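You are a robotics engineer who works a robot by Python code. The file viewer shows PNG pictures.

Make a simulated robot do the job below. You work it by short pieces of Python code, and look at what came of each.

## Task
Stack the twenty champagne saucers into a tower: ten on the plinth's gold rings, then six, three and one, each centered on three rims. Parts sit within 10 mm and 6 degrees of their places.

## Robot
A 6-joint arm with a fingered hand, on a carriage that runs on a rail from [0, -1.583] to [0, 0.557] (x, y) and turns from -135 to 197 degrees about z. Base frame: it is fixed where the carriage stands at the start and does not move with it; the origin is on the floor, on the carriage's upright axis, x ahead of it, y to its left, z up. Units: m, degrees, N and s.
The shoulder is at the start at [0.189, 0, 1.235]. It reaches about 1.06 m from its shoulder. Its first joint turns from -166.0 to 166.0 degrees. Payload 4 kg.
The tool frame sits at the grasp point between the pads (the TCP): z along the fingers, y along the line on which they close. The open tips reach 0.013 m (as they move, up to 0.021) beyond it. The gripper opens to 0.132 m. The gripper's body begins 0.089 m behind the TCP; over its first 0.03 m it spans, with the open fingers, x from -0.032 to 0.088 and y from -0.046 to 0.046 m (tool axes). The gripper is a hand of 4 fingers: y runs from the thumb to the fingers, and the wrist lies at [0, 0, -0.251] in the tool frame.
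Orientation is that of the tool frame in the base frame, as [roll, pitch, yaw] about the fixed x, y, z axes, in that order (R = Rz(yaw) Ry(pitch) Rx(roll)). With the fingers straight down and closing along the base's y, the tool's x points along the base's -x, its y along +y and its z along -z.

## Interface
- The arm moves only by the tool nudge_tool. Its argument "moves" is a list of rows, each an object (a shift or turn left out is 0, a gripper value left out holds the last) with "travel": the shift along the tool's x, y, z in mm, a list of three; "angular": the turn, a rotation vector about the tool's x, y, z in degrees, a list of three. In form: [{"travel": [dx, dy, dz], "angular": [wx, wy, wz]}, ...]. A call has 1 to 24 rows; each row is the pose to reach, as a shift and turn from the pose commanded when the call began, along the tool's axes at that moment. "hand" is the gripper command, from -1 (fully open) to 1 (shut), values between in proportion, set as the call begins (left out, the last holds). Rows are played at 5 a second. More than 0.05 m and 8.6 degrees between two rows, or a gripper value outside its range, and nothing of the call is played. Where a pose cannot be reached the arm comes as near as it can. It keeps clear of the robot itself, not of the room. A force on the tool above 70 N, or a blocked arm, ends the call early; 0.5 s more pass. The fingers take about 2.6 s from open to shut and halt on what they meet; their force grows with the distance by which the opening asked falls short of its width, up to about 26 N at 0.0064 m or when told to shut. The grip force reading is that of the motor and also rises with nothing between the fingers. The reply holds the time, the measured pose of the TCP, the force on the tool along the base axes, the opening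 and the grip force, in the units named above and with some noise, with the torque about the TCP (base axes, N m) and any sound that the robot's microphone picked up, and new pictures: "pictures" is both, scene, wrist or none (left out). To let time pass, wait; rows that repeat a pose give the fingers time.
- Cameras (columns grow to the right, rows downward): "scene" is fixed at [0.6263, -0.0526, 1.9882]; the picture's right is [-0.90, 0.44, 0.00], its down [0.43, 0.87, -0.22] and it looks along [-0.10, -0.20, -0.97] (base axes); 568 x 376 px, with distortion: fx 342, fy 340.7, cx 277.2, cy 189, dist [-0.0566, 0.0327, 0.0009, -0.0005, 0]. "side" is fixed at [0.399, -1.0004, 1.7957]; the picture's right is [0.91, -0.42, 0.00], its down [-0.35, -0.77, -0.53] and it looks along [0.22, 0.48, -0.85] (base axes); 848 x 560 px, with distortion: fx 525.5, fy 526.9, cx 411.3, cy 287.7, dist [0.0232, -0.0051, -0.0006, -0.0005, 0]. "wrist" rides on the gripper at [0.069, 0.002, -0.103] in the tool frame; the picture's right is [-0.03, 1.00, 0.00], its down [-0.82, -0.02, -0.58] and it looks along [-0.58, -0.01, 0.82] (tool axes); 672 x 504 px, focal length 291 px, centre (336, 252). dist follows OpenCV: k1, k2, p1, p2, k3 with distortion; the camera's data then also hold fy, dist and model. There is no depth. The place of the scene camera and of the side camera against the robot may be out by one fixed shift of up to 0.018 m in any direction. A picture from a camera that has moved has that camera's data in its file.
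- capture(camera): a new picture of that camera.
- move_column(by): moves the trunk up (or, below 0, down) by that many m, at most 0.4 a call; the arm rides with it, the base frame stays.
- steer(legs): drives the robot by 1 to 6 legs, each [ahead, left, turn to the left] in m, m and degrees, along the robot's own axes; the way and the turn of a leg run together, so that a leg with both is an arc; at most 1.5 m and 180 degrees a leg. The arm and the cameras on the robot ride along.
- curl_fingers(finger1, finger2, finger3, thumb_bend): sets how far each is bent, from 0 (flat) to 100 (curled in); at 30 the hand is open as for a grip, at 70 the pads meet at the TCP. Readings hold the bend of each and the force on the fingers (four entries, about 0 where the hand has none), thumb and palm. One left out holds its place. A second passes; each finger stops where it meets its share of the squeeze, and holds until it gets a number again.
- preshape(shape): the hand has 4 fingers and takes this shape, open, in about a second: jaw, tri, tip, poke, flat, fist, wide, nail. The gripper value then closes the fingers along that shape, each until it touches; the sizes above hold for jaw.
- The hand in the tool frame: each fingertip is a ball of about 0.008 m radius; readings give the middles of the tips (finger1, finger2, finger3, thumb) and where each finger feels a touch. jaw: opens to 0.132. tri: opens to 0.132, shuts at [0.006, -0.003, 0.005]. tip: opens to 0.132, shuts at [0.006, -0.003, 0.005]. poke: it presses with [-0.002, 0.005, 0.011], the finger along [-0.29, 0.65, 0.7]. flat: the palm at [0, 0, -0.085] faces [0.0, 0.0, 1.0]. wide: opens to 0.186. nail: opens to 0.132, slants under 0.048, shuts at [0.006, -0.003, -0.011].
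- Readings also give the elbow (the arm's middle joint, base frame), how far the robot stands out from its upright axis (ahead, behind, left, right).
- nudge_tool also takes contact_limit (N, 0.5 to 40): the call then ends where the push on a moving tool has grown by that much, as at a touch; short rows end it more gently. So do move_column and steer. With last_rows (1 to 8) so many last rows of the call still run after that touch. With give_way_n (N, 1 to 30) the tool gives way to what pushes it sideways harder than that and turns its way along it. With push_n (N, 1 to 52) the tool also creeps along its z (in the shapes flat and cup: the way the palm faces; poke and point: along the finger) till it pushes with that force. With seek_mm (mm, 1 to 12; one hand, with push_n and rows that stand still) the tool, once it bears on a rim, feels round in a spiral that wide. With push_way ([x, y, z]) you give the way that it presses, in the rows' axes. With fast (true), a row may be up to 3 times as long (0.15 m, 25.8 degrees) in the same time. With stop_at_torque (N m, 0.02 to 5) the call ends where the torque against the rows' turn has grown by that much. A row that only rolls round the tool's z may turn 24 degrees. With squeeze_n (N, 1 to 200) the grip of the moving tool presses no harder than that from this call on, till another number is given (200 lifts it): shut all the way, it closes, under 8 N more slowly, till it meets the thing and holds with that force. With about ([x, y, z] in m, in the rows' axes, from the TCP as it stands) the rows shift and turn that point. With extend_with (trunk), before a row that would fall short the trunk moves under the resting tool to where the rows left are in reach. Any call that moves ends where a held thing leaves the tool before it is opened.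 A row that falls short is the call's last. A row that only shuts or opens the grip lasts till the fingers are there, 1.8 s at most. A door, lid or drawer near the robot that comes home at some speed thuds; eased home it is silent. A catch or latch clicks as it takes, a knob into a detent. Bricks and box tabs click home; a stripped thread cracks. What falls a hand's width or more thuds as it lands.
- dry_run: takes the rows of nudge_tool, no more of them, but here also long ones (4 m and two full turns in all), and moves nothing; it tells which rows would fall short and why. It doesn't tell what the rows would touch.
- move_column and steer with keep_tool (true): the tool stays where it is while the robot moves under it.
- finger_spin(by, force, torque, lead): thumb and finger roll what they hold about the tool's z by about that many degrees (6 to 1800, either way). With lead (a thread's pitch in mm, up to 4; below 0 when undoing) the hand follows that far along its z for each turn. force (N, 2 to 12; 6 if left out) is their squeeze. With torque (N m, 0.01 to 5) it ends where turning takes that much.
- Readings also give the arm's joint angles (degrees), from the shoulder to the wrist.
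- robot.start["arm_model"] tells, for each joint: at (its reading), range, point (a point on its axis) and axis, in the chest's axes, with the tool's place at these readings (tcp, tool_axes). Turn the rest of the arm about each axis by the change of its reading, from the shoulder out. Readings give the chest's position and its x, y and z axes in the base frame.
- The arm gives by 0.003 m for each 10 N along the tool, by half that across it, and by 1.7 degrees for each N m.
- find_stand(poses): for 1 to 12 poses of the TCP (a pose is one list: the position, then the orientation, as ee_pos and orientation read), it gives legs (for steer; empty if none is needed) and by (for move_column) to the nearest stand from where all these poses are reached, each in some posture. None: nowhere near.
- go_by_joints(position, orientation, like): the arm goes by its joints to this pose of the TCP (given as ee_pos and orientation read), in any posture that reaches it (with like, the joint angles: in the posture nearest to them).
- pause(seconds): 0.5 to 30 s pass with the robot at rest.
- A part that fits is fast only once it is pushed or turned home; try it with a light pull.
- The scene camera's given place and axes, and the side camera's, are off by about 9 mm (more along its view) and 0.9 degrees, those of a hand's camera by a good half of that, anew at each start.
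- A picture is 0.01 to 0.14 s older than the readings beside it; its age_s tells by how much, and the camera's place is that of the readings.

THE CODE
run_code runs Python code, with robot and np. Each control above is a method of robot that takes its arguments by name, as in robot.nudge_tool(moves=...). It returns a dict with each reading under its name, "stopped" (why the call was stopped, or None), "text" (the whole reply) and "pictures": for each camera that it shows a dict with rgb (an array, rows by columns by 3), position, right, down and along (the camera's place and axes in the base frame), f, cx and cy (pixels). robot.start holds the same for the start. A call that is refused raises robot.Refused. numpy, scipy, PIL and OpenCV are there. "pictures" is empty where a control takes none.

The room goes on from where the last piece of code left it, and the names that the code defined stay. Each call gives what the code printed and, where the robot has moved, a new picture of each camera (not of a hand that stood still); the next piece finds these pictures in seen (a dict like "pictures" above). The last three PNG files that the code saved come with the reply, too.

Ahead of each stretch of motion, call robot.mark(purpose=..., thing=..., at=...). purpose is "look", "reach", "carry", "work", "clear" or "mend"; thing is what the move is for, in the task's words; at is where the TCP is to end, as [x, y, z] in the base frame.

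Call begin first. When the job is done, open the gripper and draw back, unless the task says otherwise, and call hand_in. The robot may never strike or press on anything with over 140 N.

Request:
begin()

```text
The code runs in /workdir/runs/start0.
time_s: 0.0
ee_pos: [0.3512, -0.6015, 1.0002]
orientation: [-180.0, 0.0, 180.0]
wrist_force: [-0.5, -0.7, -1.0]
moment: [-0.01, -0.05, -0.05]
grip_width: 0.132
grip_force: 0.1
shape: jaw
bend: [30.0, 30.0, 30.0, 30.0]
finger forces: [0.1, 0.1, 0.0, 0.1, 0.0, 0.1]
fingertips: [[0.0178, 0.0742, 0.0051], [-0.0179, 0.074, 0.0049], [-0.0182, -0.0745, 0.0051], [0.0181, -0.0739, 0.0052]]
joint angles: [75.0, 46.5, 0.0, 90.0, 0.0, 43.5, -165.0]
elbow: [0.2758, -0.3278, 1.4966]
trunk travel left (down, up): [-0.549, 0.079]
robot x, y, heading: [0.0, -0.0, 0.2]
stands out: [0.402, 0.3, 0.787, 1.813]
chest position: [0.1889, -0.0, 1.2343]
chest axes: [[1.0, 0.0, 0.0], [0.0, 1.0, 0.0], [0.0, 0.0, 1.0]]
at 0 s; pictures: scene, wrist, side
```

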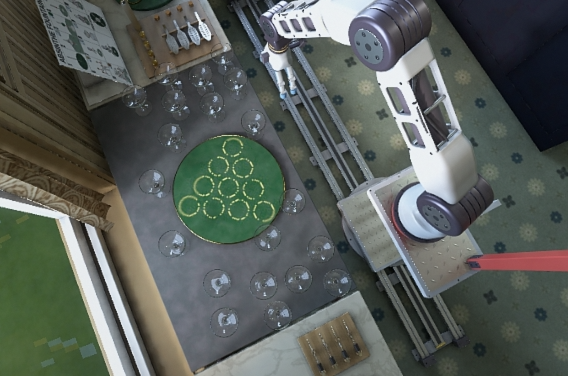

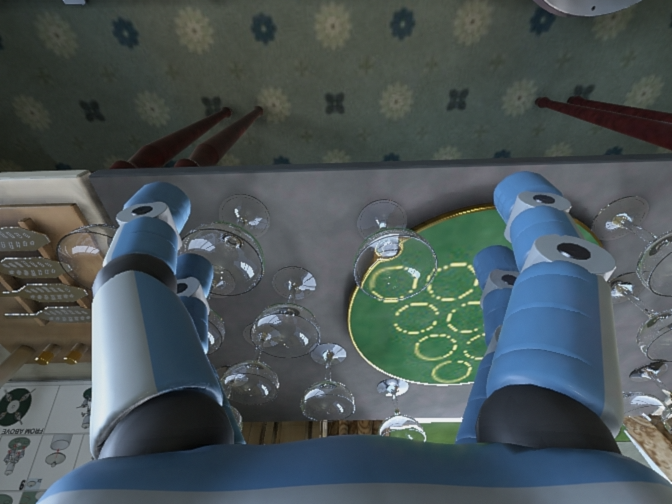

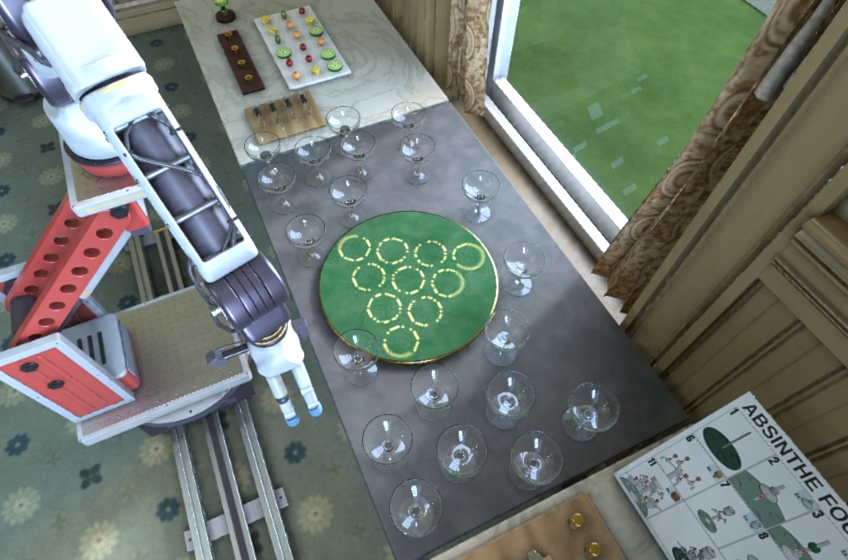

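```python
import numpy as np, cv2, os, json
from PIL import Image
s=robot.start
print(os.getcwd())
for k,v in s.items():
    if k not in('pictures','text'): print(k,v)
for c,p in s['pictures'].items():
    print(c,{k:(v if k!='rgb' else v.shape) for k,v in p.items()})
    Image.fromarray(p['rgb']).save(f'{c}0.png')
```

```text
/workdir/runs/start0
stopped None
time_s 0.0
ee_pos [0.3512, -0.6015, 1.0002]
orientation [-180.0, 0.0, 180.0]
wrist_force [-0.5, -0.7, -1.0]
moment [-0.01, -0.05, -0.05]
grip_width 0.132
grip_force 0.1
shape jaw
bend [30.0, 30.0, 30.0, 30.0]
finger forces [0.1, 0.1, 0.0, 0.1, 0.0, 0.1]
fingertips [[0.0178, 0.0742, 0.0051], [-0.0179, 0.074, 0.0049], [-0.0182, -0.0745, 0.0051], [0.0181, -0.0739, 0.0052]]
joint angles [75.0, 46.5, 0.0, 90.0, 0.0, 43.5, -165.0]
elbow [0.2758, -0.3278, 1.4966]
trunk travel left (down, up) [-0.549, 0.079]
robot x, y, heading [0.0, -0.0, 0.2]
stands out [0.402, 0.3, 0.787, 1.813]
chest position [0.1889, -0.0, 1.2343]
chest axes [[1.0, 0.0, 0.0], [0.0, 1.0, 0.0], [0.0, 0.0, 1.0]]
arm_model {'at': [74.99, 46.49, 0.0, 90.01, 0.0, 43.5, -164.99], 'range': [[-164.0, 164.0], [-84.0, 118.0], [0.0, 0.0], [2.0, 147.0], [-164.0, 164.0], [-115.0, 115.0], [-172.0, 172.0]], 'point': [[0.0, 0.0, -0.1625], [0.0, 0.0, 0.0], [0.0239, -0.0891, 0.0876], [0.0868, -0.3237, 0.2628], [0.1157, -0.4317, 0.2031], [0.1613, -0.6017, 0.0176], [0.1613, -0.6017, -0.0524]], 'axis': [[0.0, 0.0, -1.0], [0.9659, 0.259, 0.0], [0.0, 0.0, 0.0], [0.9659, 0.259, 0.0], [0.1782, -0.6648, -0.7255], [0.9659, 0.259, -0.0001], [-0.0001, 0.0, -1.0]], 'slides': [False, False, False, False, False, False, False], 'tcp': [0.1613, -0.6017, -0.2337], 'tool_axes': [[-1.0, 0.0, 0.0001], [0.0, 1.0, 0.0], [-0.0001, 0.0, -1.0]]}
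scene {'position': array([ 0.6263, -0.0526,  1.9882]), 'right': array([-0.8956,  0.4448,  0.    ]), 'down': array([ 0.4336,  0.8731, -0.2231]), 'along': array([-0.0992, -0.1998, -0.9748]), 'f': 342.0, 'cx': 277.2, 'cy': 189.0, 'fy': 340.7, 'dist': array([-0.0566,  0.0327,  0.0009, -0.0005,  0.    ]), 'model': 'radial', 'age_s': 0.046, 'rgb': (376, 568, 3)}
wrist {'position': array([ 0.2807, -0.5982,  1.1034]), 'right': array([ 0.026 ,  0.9997, -0.0013]), 'down': array([ 0.8158, -0.0206,  0.5779]), 'along': array([ 0.5778, -0.0161, -0.8161]), 'f': 291.0, 'cx': 336.0, 'cy': 252.0, 'age_s': 0.044, 'rgb': (504, 672, 3)}
side {'position': array([ 0.399 , -1.0004,  1.7957]), 'right': array([ 0.9095, -0.4156,  0.    ]), 'down': array([-0.3518, -0.7699, -0.5325]), 'along': array([ 0.2213,  0.4843, -0.8465]), 'f': 525.5, 'cx': 411.3, 'cy': 287.7, 'fy': 526.9, 'dist': array([ 0.0232, -0.0051, -0.0006, -0.0005,  0.    ]), 'model': 'radial', 'age_s': 0.021, 'rgb': (560, 848, 3)}
at 0 s; pictures: scene0.png, wrist0.png, side0.png
```

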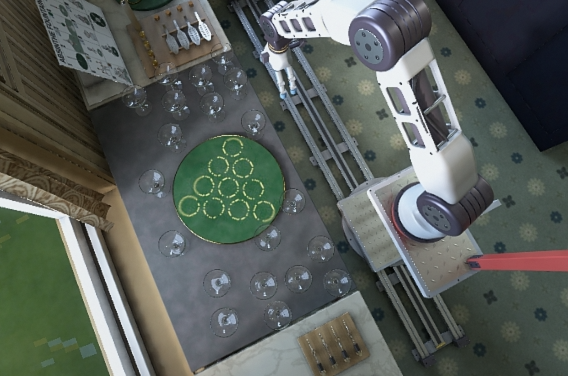

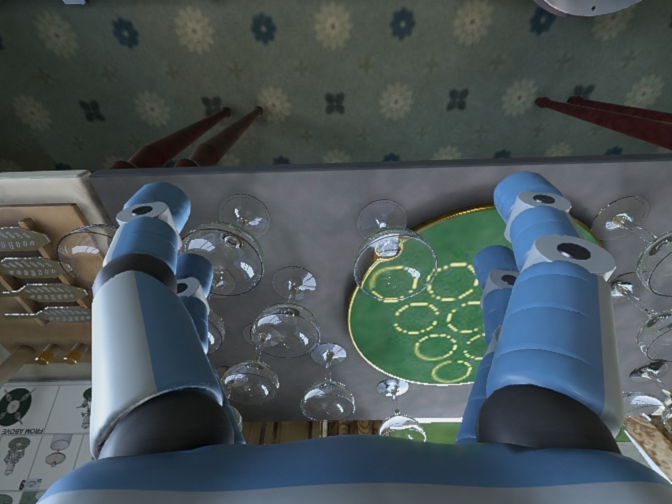

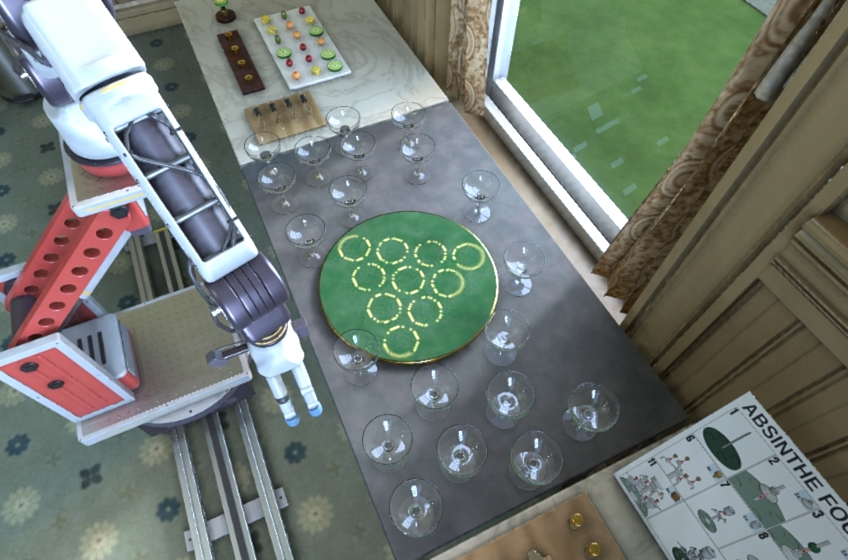

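```python
def cap(cam,n=6):
    ims=[];p=None
    for i in range(n):
        r=robot.capture(camera=cam)
        p=r['pictures'][cam] if 'pictures' in r else r
        ims.append(p['rgb'].astype(np.float32))
    q=dict(p); q['rgb']=np.mean(ims,0); q['r']=r
    return q
P0={c:cap(c,10) for c in ('scene','side','wrist')}
print(P0['side']['r'].keys(), P0['side']['r'].get('time_s'))
def crop(p,box,s,name,gain=1.0,grid=0):
    im=p['rgb'] if isinstance(p,dict) else p
    x0,y0,x1,y1=box
    a=np.clip(im[y0:y1,x0:x1]*gain,0,255).astype(np.uint8)
    a=cv2.resize(a,None,fx=s,fy=s,interpolation=cv2.INTER_CUBIC)
    if grid:
        for x in range((x0//grid+1)*grid,x1,grid):
            X=int((x-x0+.5)*s); cv2.line(a,(X,0),(X,8),(255,255,0),1); cv2.putText(a,str(x),(X-12,20),0,0.4,(255,255,0),1)
        for y in range((y0//grid+1)*grid,y1,grid):
            Y=int((y-y0+.5)*s); cv2.line(a,(0,Y),(8,Y),(255,255,0),1); cv2.putText(a,str(y),(10,Y+4),0,0.4,(255,255,0),1)
    Image.fromarray(a).save(name)
crop(P0['side'],(230,90,560,380),4,'a.png',1.2,20)
crop(P0['side'],(310,290,650,560),4,'b.png',1.3,20)
crop(P0['scene'],(100,40,370,360),4,'c.png',1.4,20)
```

```text
dict_keys(['stopped', 'text', 'taken', 'pictures']) None
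at 0 s; pictures: a.png, b.png, c.png
```

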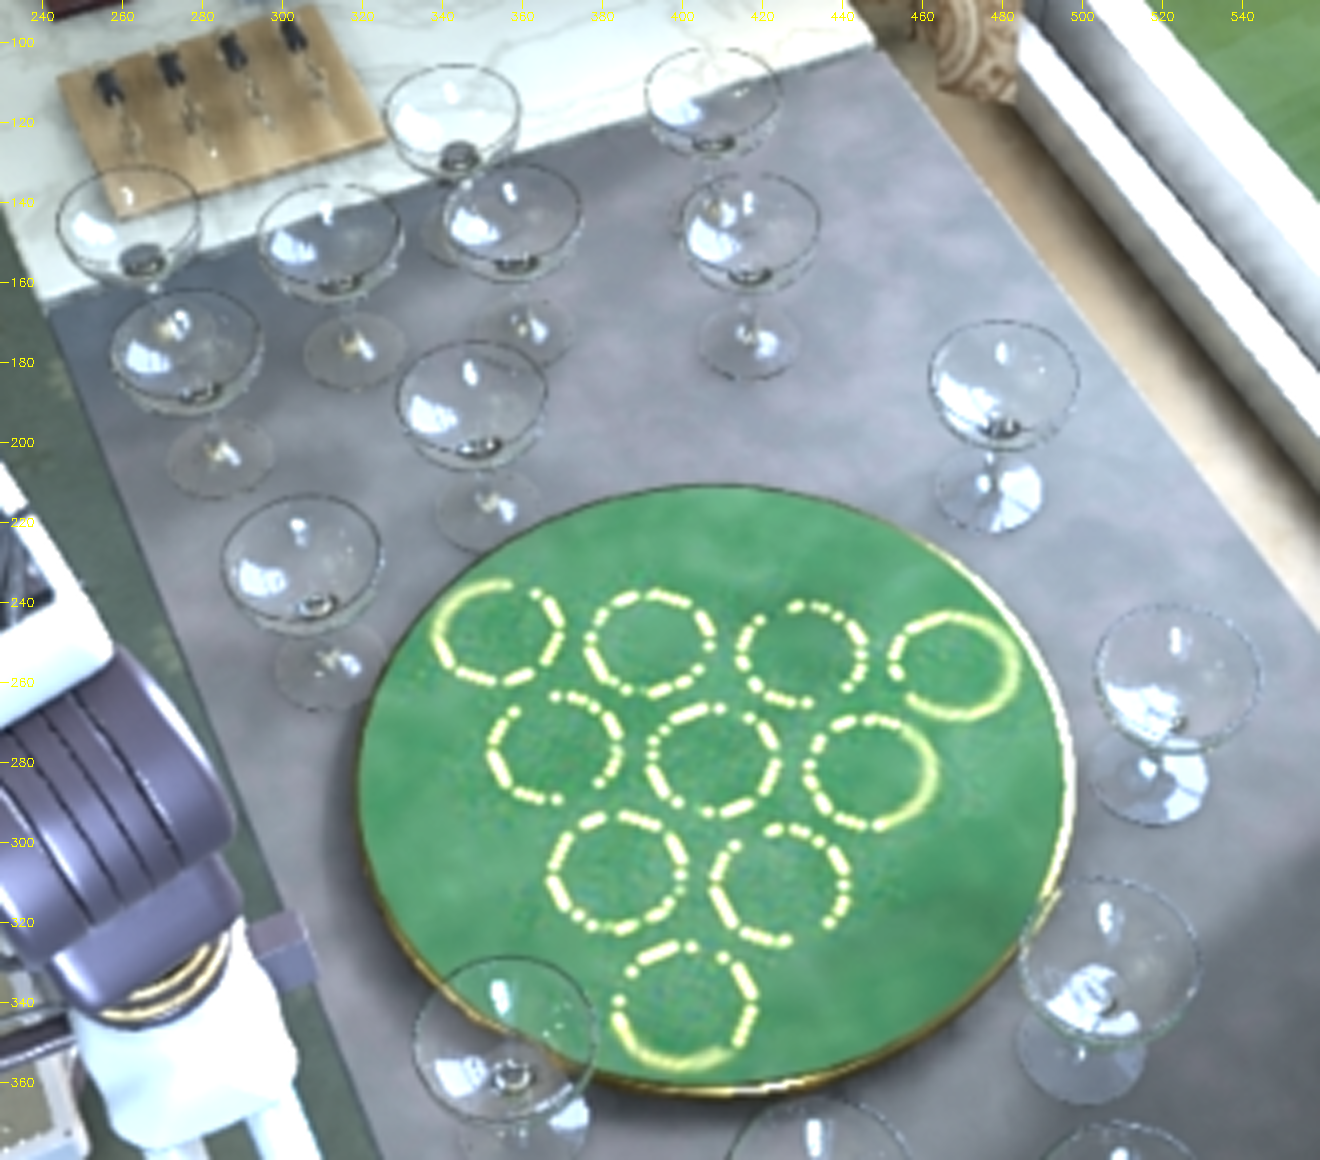

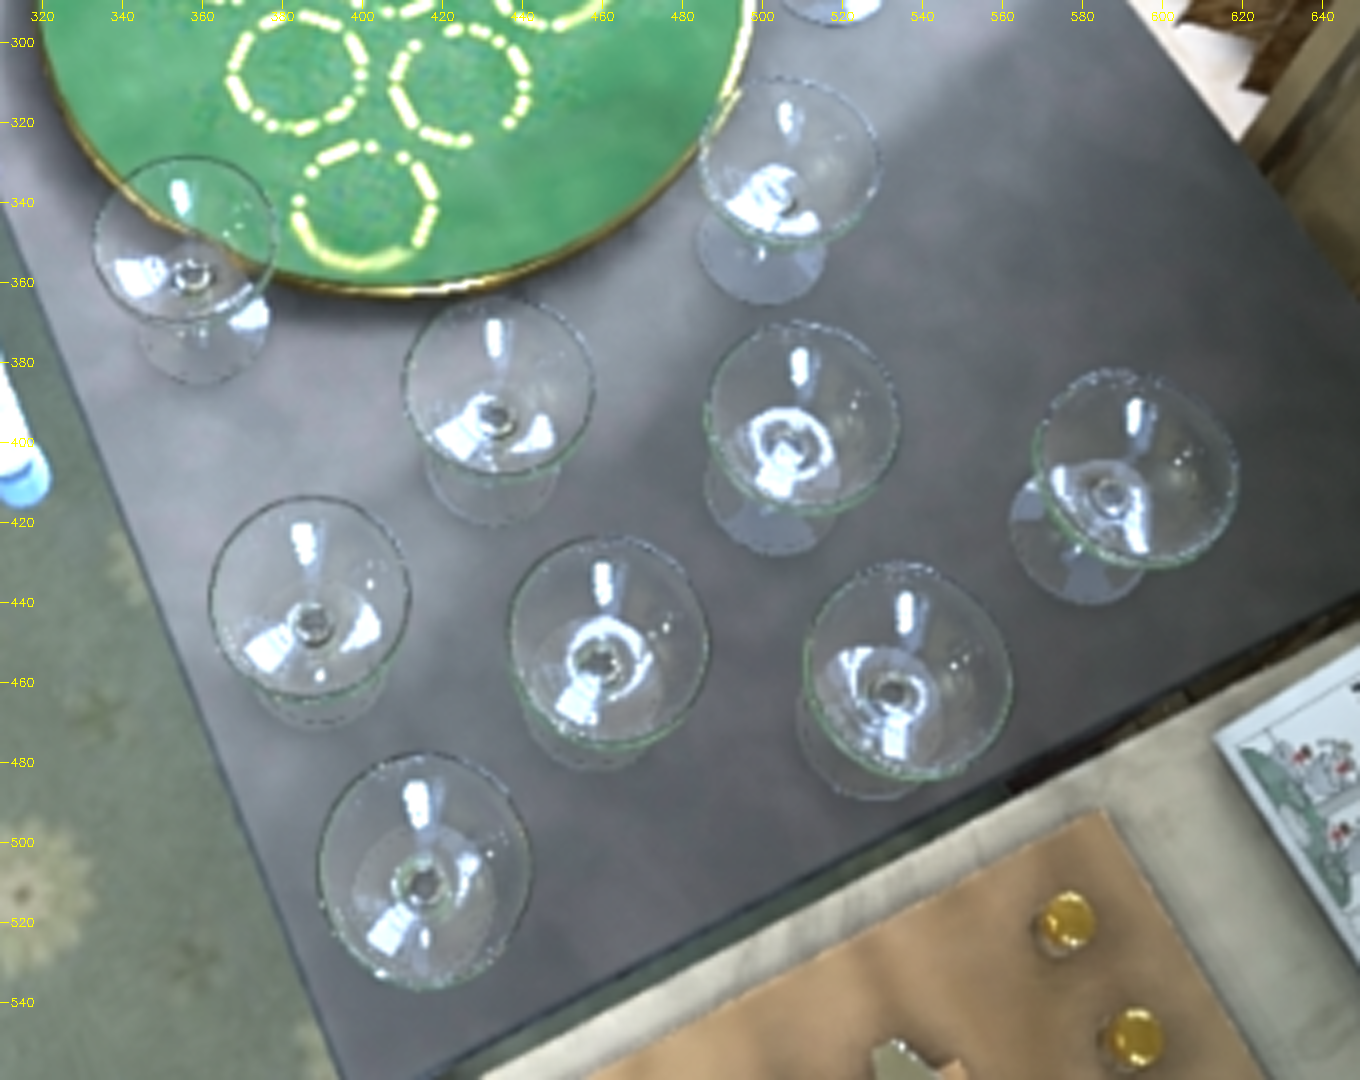

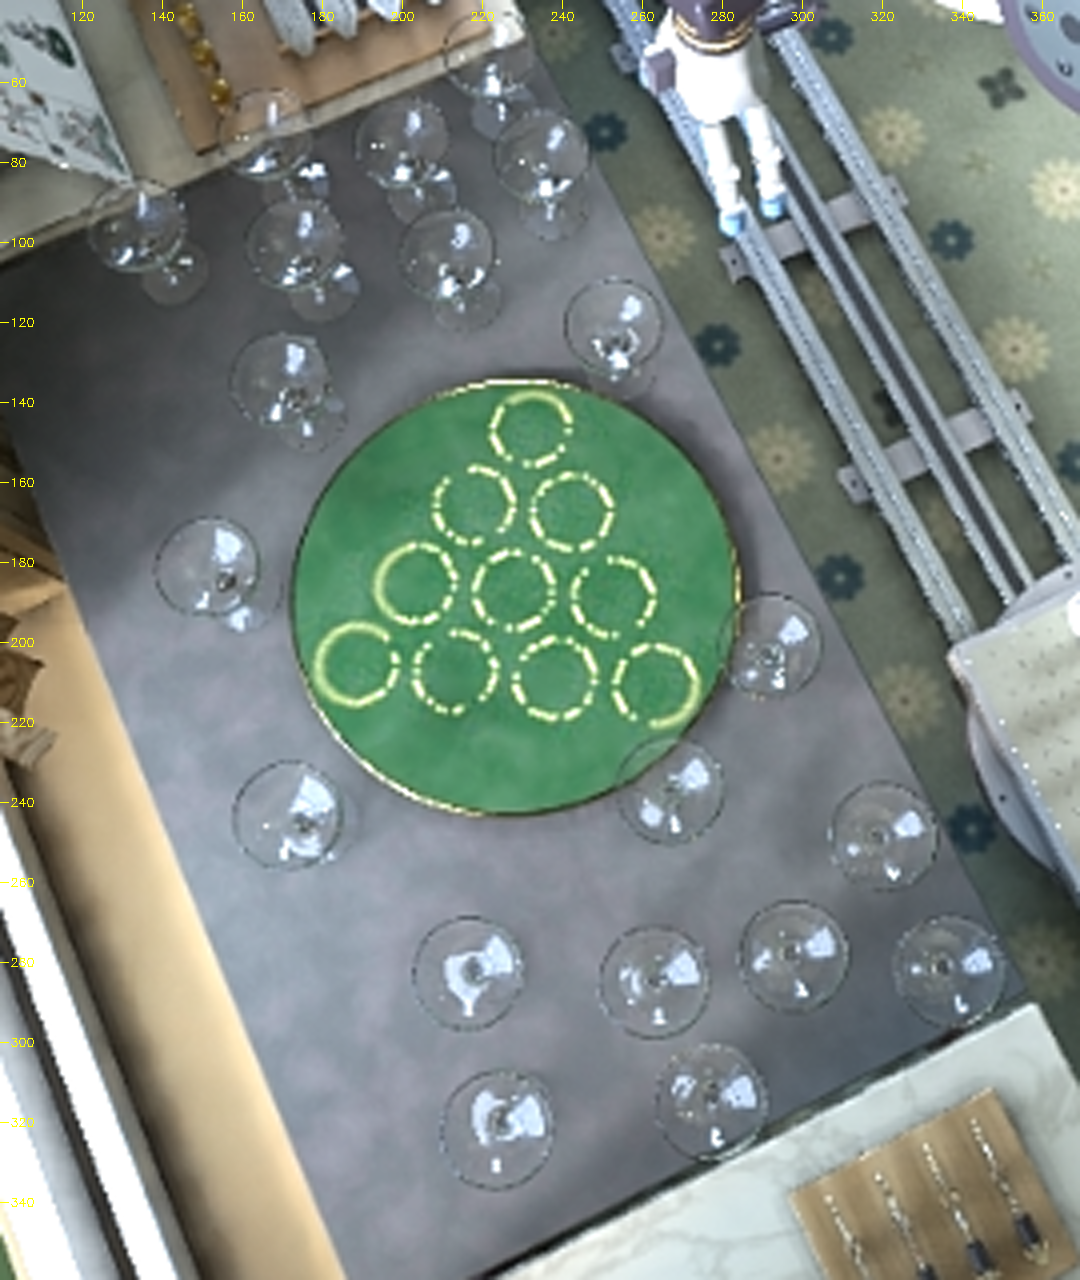

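```python
from scipy.spatial.transform import Rotation as Rot
from scipy.optimize import least_squares
from scipy import ndimage as ndi
def camof(p):
    R=np.array([p['right'],p['down'],p['along']],float)
    u,_,vt=np.linalg.svd(R); R=u@vt
    return dict(R=R,t=np.array(p['position'],float),fx=p['f'],fy=p.get('fy',p['f']),cx=p['cx'],cy=p['cy'],d=np.array(p.get('dist',np.zeros(5)),float))
def proj(c,X):
    X=np.atleast_2d(X); q=(X-c['t'])@c['R'].T
    x=q[:,0]/q[:,2]; y=q[:,1]/q[:,2]; r2=x*x+y*y
    k1,k2,p1,p2,k3=c['d']; g=1+k1*r2+k2*r2*r2+k3*r2**3
    xd=x*g+2*p1*x*y+p2*(r2+2*x*x); yd=y*g+p1*(r2+2*y*y)+2*p2*x*y
    return np.c_[c['fx']*xd+c['cx'],c['fy']*yd+c['cy']]
def ray(c,uv):
    uv=np.atleast_2d(np.array(uv,float))
    K=np.array([[c['fx'],0,c['cx']],[0,c['fy'],c['cy']],[0,0,1.]])
    n=cv2.undistortPoints(uv[:,None,:],K,c['d'])[:,0]
    d=np.c_[n,np.ones(len(n))]@c['R']
    return d/np.linalg.norm(d,axis=1,keepdims=True)
def onz(c,uv,z):
    d=ray(c,uv); return c['t']+d*((z-c['t'][2])/d[:,2])[:,None]
def tri(obs):
    A=np.zeros((3,3));b=np.zeros(3)
    for c,uv in obs:
        d=ray(c,uv)[0];M=np.eye(3)-np.outer(d,d);A+=M;b+=M@c['t']
    X=np.linalg.solve(A,b)
    return X,[proj(c,X)[0]-uv for c,uv in obs]
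C0={k:camof(P0[k]) for k in P0}
def fa(x,y):return (230+x/4-.5,90+y/4-.5)
def fb(x,y):return (310+x/4-.5,290+y/4-.5)
def fc(x,y):return (100+x/4-.5,40+y/4-.5)
G={'A':(fa(129,222),fc(950,971)),'B':(fa(331,238),fc(794,956)),'C':(fa(452,117),fc(712,1102)),'D':(fa(513,217),fc(655,982)),
'E':(fa(713,98),fc(497,1130)),'F':(fa(751,227),fc(468,973)),'G':(fa(187,346),fc(883,836)),'H':(fa(473,400),fc(671,791)),
'I':(fa(303,558),fc(771,645)),'J':(fa(1005,380),fc(288,815)),'K':(fa(1180,676),fc(208,567)),'L':(fb(791,160),fc(280,383)),
'M':(fb(186,238),fc(614,325)),'N':(fb(499,386),fc(448,254)),'O':(fb(803,416),fc(295,244)),'P':(fb(1137,468),fc(138,224)),
'Q':(fb(310,597),fc(542,155)),'R':(fb(609,640),fc(402,141)),'S':(fb(908,670),fc(265,131)),'T':(fb(425,870),fc(490,52))}
G3={}
for k,(a,b) in G.items():
    X,e=tri([(C0['side'],a),(C0['scene'],b)]);G3[k]=X;print(k,X.round(4),np.round(e,1).tolist())
RG=[(fa(497,633),fc(656,685)),(fa(650,643),fc(555,678)),(fa(802,654),fc(455,672)),(fa(955,665),fc(356,664)),
(fa(555,748),fc(614,597)),(fa(713,760),fc(514,590)),(fa(871,772),fc(416,584)),(fa(617,872),fc(572,512)),(fa(780,885),fc(474,505)),(fa(685,1005),fc(531,429))]
R3=[]
for a,b in RG:
    X,e=tri([(C0['side'],a),(C0['scene'],b)]);R3.append(X);print(X.round(4),np.round(e,1).tolist())
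R3=np.array(R3)
print(np.linalg.norm(R3[1:4]-R3[:3],axis=1))
crop(P0['wrist'],(170,170,510,450),4,'a.png',1.3,20)
crop(P0['wrist'],(490,150,672,450),4,'b.png',1.3,20)
crop(P0['side'],(160,200,360,450),5,'c.png',1.0,20)
```

```text
A [0.4767 0.0764 0.8609] [[0.0, -0.0], [0.0, -0.0]]
B [0.5853 0.0095 0.8626] [[-0.9, 0.1], [-0.7, 0.2]]
C [0.6933 0.0803 0.8644] [[-0.7, 0.1], [-0.6, 0.1]]
D [ 0.6943 -0.0221  0.8645] [[-1.2, 0.2], [-1.0, 0.2]]
E [0.8537 0.0244 0.8662] [[-1.2, 0.3], [-1.0, 0.2]]
F [ 0.8253 -0.0945  0.8665] [[-1.5, 0.4], [-1.2, 0.2]]
G [ 0.4768 -0.0429  0.8635] [[-0.8, 0.0], [-0.5, 0.1]]
H [ 0.6166 -0.153   0.8622] [[-1.5, 0.2], [-1.0, 0.2]]
I [ 0.4876 -0.2251  0.863 ] [[-1.3, 0.1], [-0.9, 0.2]]
J [ 0.907  -0.2744  0.8669] [[-2.0, 0.6], [-1.6, 0.2]]
K [ 0.8899 -0.5009  0.8643] [[-2.9, 0.8], [-1.9, 0.1]]
L [ 0.7718 -0.6325  0.8576] [[-3.2, 0.7], [-1.9, 0.1]]
M [ 0.4818 -0.5473  0.8595] [[-2.4, 0.4], [-1.3, 0.3]]
N [ 0.5871 -0.6792  0.8579] [[-3.0, 0.6], [-1.6, 0.2]]
O [ 0.7085 -0.7516  0.8591] [[-3.5, 0.7], [-1.9, 0.1]]
P [ 0.8318 -0.8365  0.8615] [[-4.8, 1.0], [-2.5, -0.1]]
Q [ 0.4681 -0.7329  0.8562] [[-2.8, 0.5], [-1.3, 0.3]]
R [ 0.5793 -0.8052  0.8572] [[-3.5, 0.7], [-1.7, 0.2]]
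S [ 0.6901 -0.8711  0.8615] [[-4.1, 0.8], [-2.0, 0.0]]
T [ 0.4667 -0.8567  0.8541] [[-3.4, 0.7], [-1.5, 0.2]]
[ 0.585  -0.2524  0.7713] [[-1.1, 0.2], [-0.7, 0.2]]
[ 0.6647 -0.2987  0.773 ] [[-1.5, 0.3], [-1.0, 0.2]]
[ 0.7437 -0.344   0.773 ] [[-1.7, 0.4], [-1.2, 0.2]]
[ 0.8217 -0.3905  0.775 ] [[-2.0, 0.5], [-1.4, 0.2]]
[ 0.5847 -0.3433  0.7707] [[-1.6, 0.3], [-1.0, 0.2]]
[ 0.6643 -0.3899  0.7719] [[-1.8, 0.3], [-1.1, 0.2]]
[ 0.7433 -0.4355  0.772 ] [[-2.1, 0.5], [-1.4, 0.2]]
[ 0.585  -0.4344  0.7695] [[-1.8, 0.3], [-1.1, 0.2]]
[ 0.6641 -0.481   0.7711] [[-1.9, 0.4], [-1.2, 0.2]]
[ 0.5855 -0.526   0.7695] [[-2.1, 0.4], [-1.2, 0.2]]
[0.09211555 0.09116513 0.09077337]
at 0 s; pictures: a.png, b.png, c.png
```

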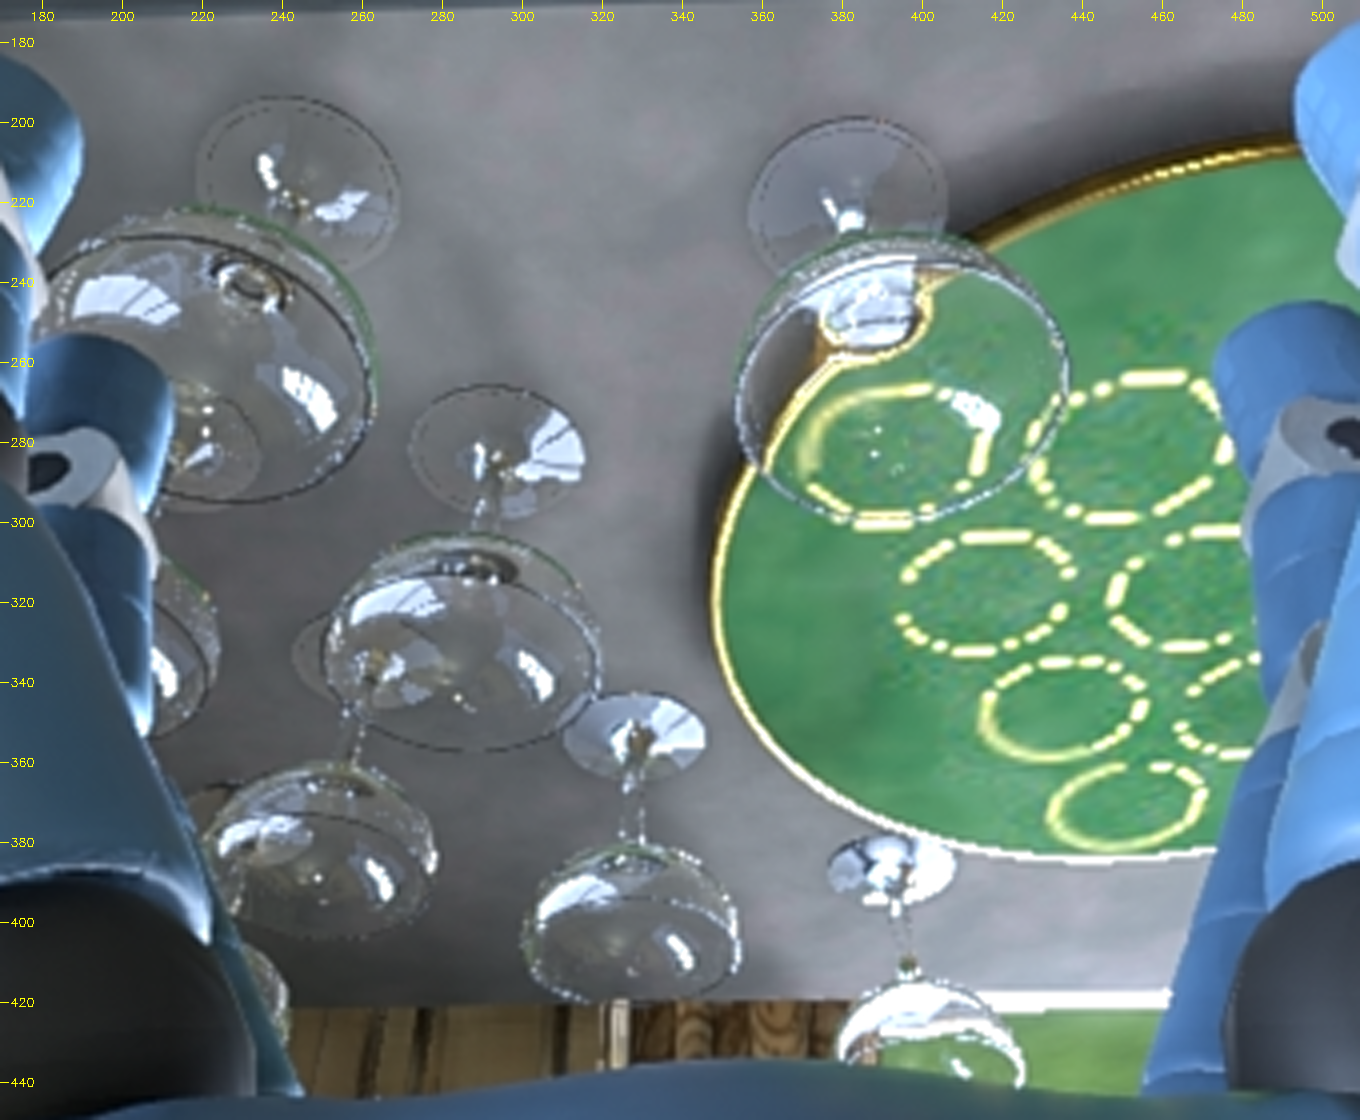

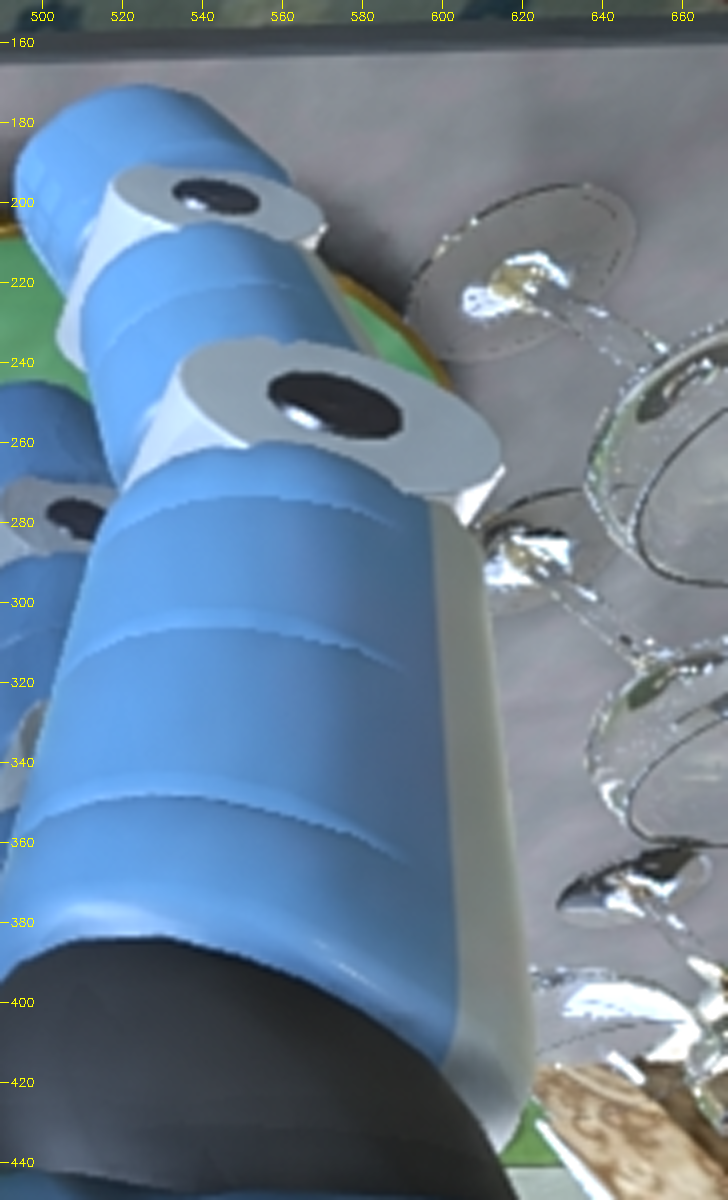

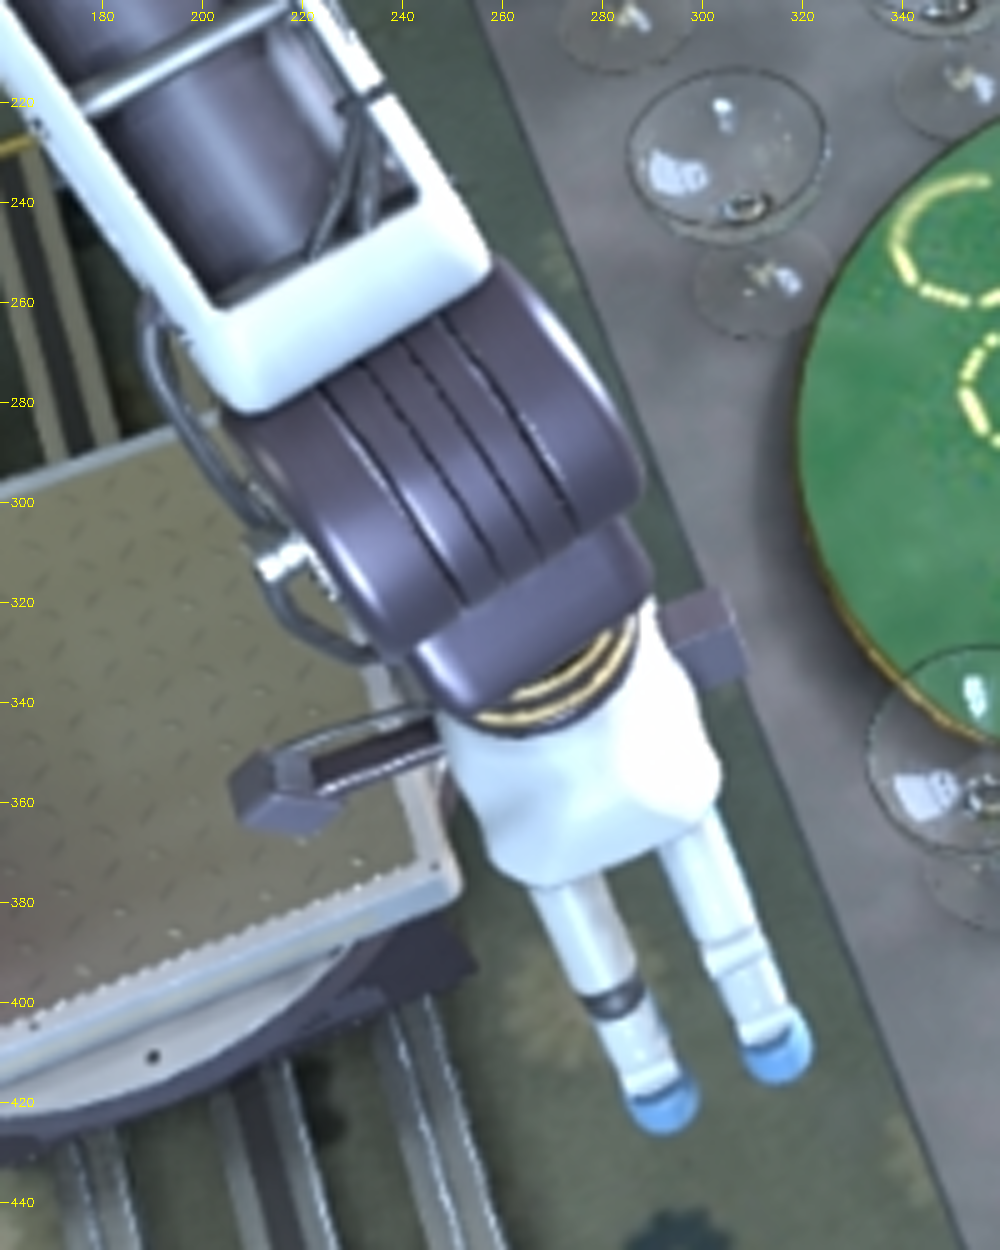

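```python
def gray(p): 
    im=p['rgb'] if isinstance(p,dict) else p
    return np.asarray(im,np.float32).mean(2)
def circ(c3,r,n=120,ax=None):
    a=np.linspace(0,2*np.pi,n,endpoint=False)
    q=np.c_[r*np.cos(a),r*np.sin(a),0*a]
    if ax is not None: q=q@ax.T
    return np.array(c3)+q
def ridge(g,uv,w=3,sign=-1,sig=1.0):
    t=np.roll(uv,-1,0)-np.roll(uv,1,0); t/=np.linalg.norm(t,axis=1,keepdims=True); n=np.c_[t[:,1],-t[:,0]]
    s=np.arange(-w-2,w+2.01,0.25)
    prof=0
    for dt in(-1,0,1):
        pts=uv[:,None,:]+s[None,:,None]*n[:,None,:]+dt*0.7*t[:,None,:]
        prof=prof+ndi.map_coordinates(g,[pts[...,1],pts[...,0]],order=3 ,mode='nearest',prefilter=False)/3
    k=int(round(1.5*sig/0.25))
    c=prof[:,k:-k]; l=prof[:,:-2*k]; r=prof[:,2*k:]
    if sign<0: resp=np.minimum(l,r)-c+0.3*((l+r)/2-c)
    elif sign>0: resp=c-np.maximum(l,r)+0.3*(c-(l+r)/2)
    ss=s[k:-k]; resp=np.where(np.abs(ss)[None]<=w,resp,-99)
    i=resp.argmax(1)
    return uv+ss[i][:,None]*n, resp.max(1)
def spl(p): return ndi.spline_filter(gray(p),3)
def fitcirc(c,g,c3,r,sign=-1,thr=2,ws=(2.5,1.5,1.2),n=100,fixr=False,sig=1.0):
    c3=np.array(c3,float)
    for w in ws:
        uv=proj(c,circ(c3,r,n)); e,st=ridge(g,uv,w,sign,sig)
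        H,W=g.shape
        ok=(st>thr)&(e[:,0]>2)&(e[:,0]<W-3)&(e[:,1]>2)&(e[:,1]<H-3); e=e[ok]
        X=onz(c,e,c3[2]); sc=c['fx']/np.linalg.norm(c3-c['t'])
        f=lambda p:(np.hypot(X[:,0]-p[0],X[:,1]-p[1])-(r if fixr else p[2]))*sc
        o=least_squares(f,[c3[0],c3[1],r],loss='cauchy',f_scale=0.3)
        c3[:2]=o.x[:2]
        if not fixr: r=o.x[2]
        inl=np.abs(o.fun)<0.7
    return c3,r,e[inl]
GS={k:spl(P0[k]) for k in P0}
OBS=[]
for cam,j in(('side',0),('scene',1)):
    for k in G:
        c3=onz(C0[cam],G[k][j],0.862)[0]
        c3,r,e=fitcirc(C0[cam],GS[cam],c3,0.0445)
        OBS.append((cam,'rim',k,e)); print(cam,k,c3.round(4),round(r,4),len(e))
    for i,ab in enumerate(RG):
        c3=onz(C0[cam],ab[j],0.772)[0]
        c3,r,e=fitcirc(C0[cam],GS[cam],c3,0.036,sign=1,thr=15,sig=1.3)
        OBS.append((cam,'ring',i,e)); print(cam,i,c3.round(4),round(r,4),len(e))
def show(p,box,s,name,curves=(),pts=(),gain=1.2):
    im=p['rgb'] if isinstance(p,dict) else p
    x0,y0,x1,y1=box
    a=np.clip(np.asarray(im,np.float32)[y0:y1,x0:x1]*gain,0,255).astype(np.uint8)
    a=cv2.resize(a,None,fx=s,fy=s,interpolation=cv2.INTER_CUBIC)
    for uv in curves:
        for u in uv:
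            if np.all(np.abs(u)<5000): cv2.circle(a,(int((u[0]-x0+.5)*s),int((u[1]-y0+.5)*s)),1,(255,0,0),-1)
    for uv in pts:
        for u in uv:
            if np.all(np.abs(u)<5000): cv2.circle(a,(int((u[0]-x0+.5)*s),int((u[1]-y0+.5)*s)),1,(0,255,255),-1)
    Image.fromarray(a).save(name)
show(P0['side'],(230,90,650,560),3,'a.png',pts=[o[3] for o in OBS if o[0]=='side'])
show(P0['scene'],(100,30,370,360),4,'b.png',pts=[o[3] for o in OBS if o[0]=='scene'])
show(P0['wrist'],(170,170,510,450),4,'c.png',curves=[proj(C0['wrist'],circ([*G3[k][:2],0.86],0.0445,60)) for k in 'MNQOL']+[proj(C0['wrist'],circ(x,0.036,40)) for x in R3])
```

```text
side A [0.4779 0.0813 0.862 ] 0.0438 84
side B [0.5871 0.0147 0.862 ] 0.0439 85
side C [0.6978 0.0883 0.862 ] 0.044 82
side D [ 0.6982 -0.0148  0.862 ] 0.0441 76
side E [0.8609 0.0338 0.862 ] 0.0442 85
side F [ 0.8318 -0.0866  0.862 ] 0.0443 84
side G [ 0.4772 -0.0379  0.862 ] 0.0442 93
side H [ 0.6201 -0.15    0.862 ] 0.044 90
side I [ 0.4895 -0.2238  0.862 ] 0.0441 97
side J [ 0.9157 -0.2675  0.862 ] 0.0442 81
side K [ 0.8928 -0.4994  0.862 ] 0.0472 53
side L [ 0.7737 -0.6361  0.862 ] 0.0466 68
side M [ 0.4849 -0.5487  0.862 ] 0.0444 81
side N [ 0.5915 -0.6809  0.862 ] 0.0443 83
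side O [ 0.7154 -0.7528  0.862 ] 0.0449 56
side P [ 0.8447 -0.8361  0.862 ] 0.0466 59
side Q [ 0.4723 -0.7351  0.862 ] 0.0442 100
side R [ 0.5848 -0.8066  0.862 ] 0.0446 77
side S [ 0.699  -0.8726  0.862 ] 0.0447 68
side T [ 0.4714 -0.8596  0.862 ] 0.0456 77
side 0 [ 0.5886 -0.2533  0.772 ] 0.036 95
side 1 [ 0.6687 -0.2983  0.772 ] 0.0358 97
side 2 [ 0.7486 -0.3442  0.772 ] 0.036 88
side 3 [ 0.8272 -0.3893  0.772 ] 0.0357 95
side 4 [ 0.5888 -0.3448  0.772 ] 0.036 86
side 5 [ 0.669  -0.3907  0.772 ] 0.0358 93
side 6 [ 0.7482 -0.4352  0.772 ] 0.0356 92
side 7 [ 0.5893 -0.436   0.772 ] 0.0359 95
side 8 [ 0.6689 -0.482   0.772 ] 0.036 88
side 9 [ 0.5894 -0.5282  0.772 ] 0.0356 92
scene A [0.4735 0.079  0.862 ] 0.0445 69
scene B [0.5821 0.0107 0.862 ] 0.0438 95
scene C [0.6904 0.0808 0.862 ] 0.0454 72
scene D [ 0.6906 -0.0212  0.862 ] 0.0433 94
scene E [0.8498 0.0258 0.862 ] 0.0438 91
scene F [ 0.8205 -0.0937  0.862 ] 0.0438 97
scene G [ 0.4731 -0.041   0.862 ] 0.0435 84
scene H [ 0.6125 -0.1538  0.862 ] 0.0439 87
scene I [ 0.4841 -0.2254  0.862 ] 0.0436 86
scene J [ 0.903  -0.2735  0.862 ] 0.0437 97
scene K [ 0.8843 -0.4998  0.862 ] 0.0442 95
scene L [ 0.7625 -0.6336  0.862 ] 0.0441 83
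scene M [ 0.4772 -0.5451  0.862 ] 0.0435 93
scene N [ 0.581  -0.6784  0.862 ] 0.044 83
scene O [ 0.6998 -0.7521  0.862 ] 0.044 72
scene P [ 0.8261 -0.8366  0.862 ] 0.043 70
scene Q [ 0.4625 -0.7298  0.862 ] 0.0448 66
scene R [ 0.5722 -0.802   0.862 ] 0.0454 71
scene S [ 0.6838 -0.8687  0.862 ] 0.0436 71
scene T [ 0.4586 -0.8527  0.862 ] 0.0427 62
scene 0 [ 0.5827 -0.2515  0.772 ] 0.0355 95
scene 1 [ 0.6611 -0.297   0.772 ] 0.0353 98
scene 2 [ 0.7395 -0.3434  0.772 ] 0.0355 88
scene 3 [ 0.8167 -0.3892  0.772 ] 0.0352 97
scene 4 [ 0.582  -0.3423  0.772 ] 0.0355 86
scene 5 [ 0.6606 -0.3885  0.772 ] 0.0352 96
scene 6 [ 0.7382 -0.4338  0.772 ] 0.0351 100
scene 7 [ 0.5814 -0.4328  0.772 ] 0.0355 100
scene 8 [ 0.6599 -0.4789  0.772 ] 0.0353 89
scene 9 [ 0.5809 -0.5237  0.772 ] 0.0351 95
at 0 s; pictures: a.png, b.png, c.png
```

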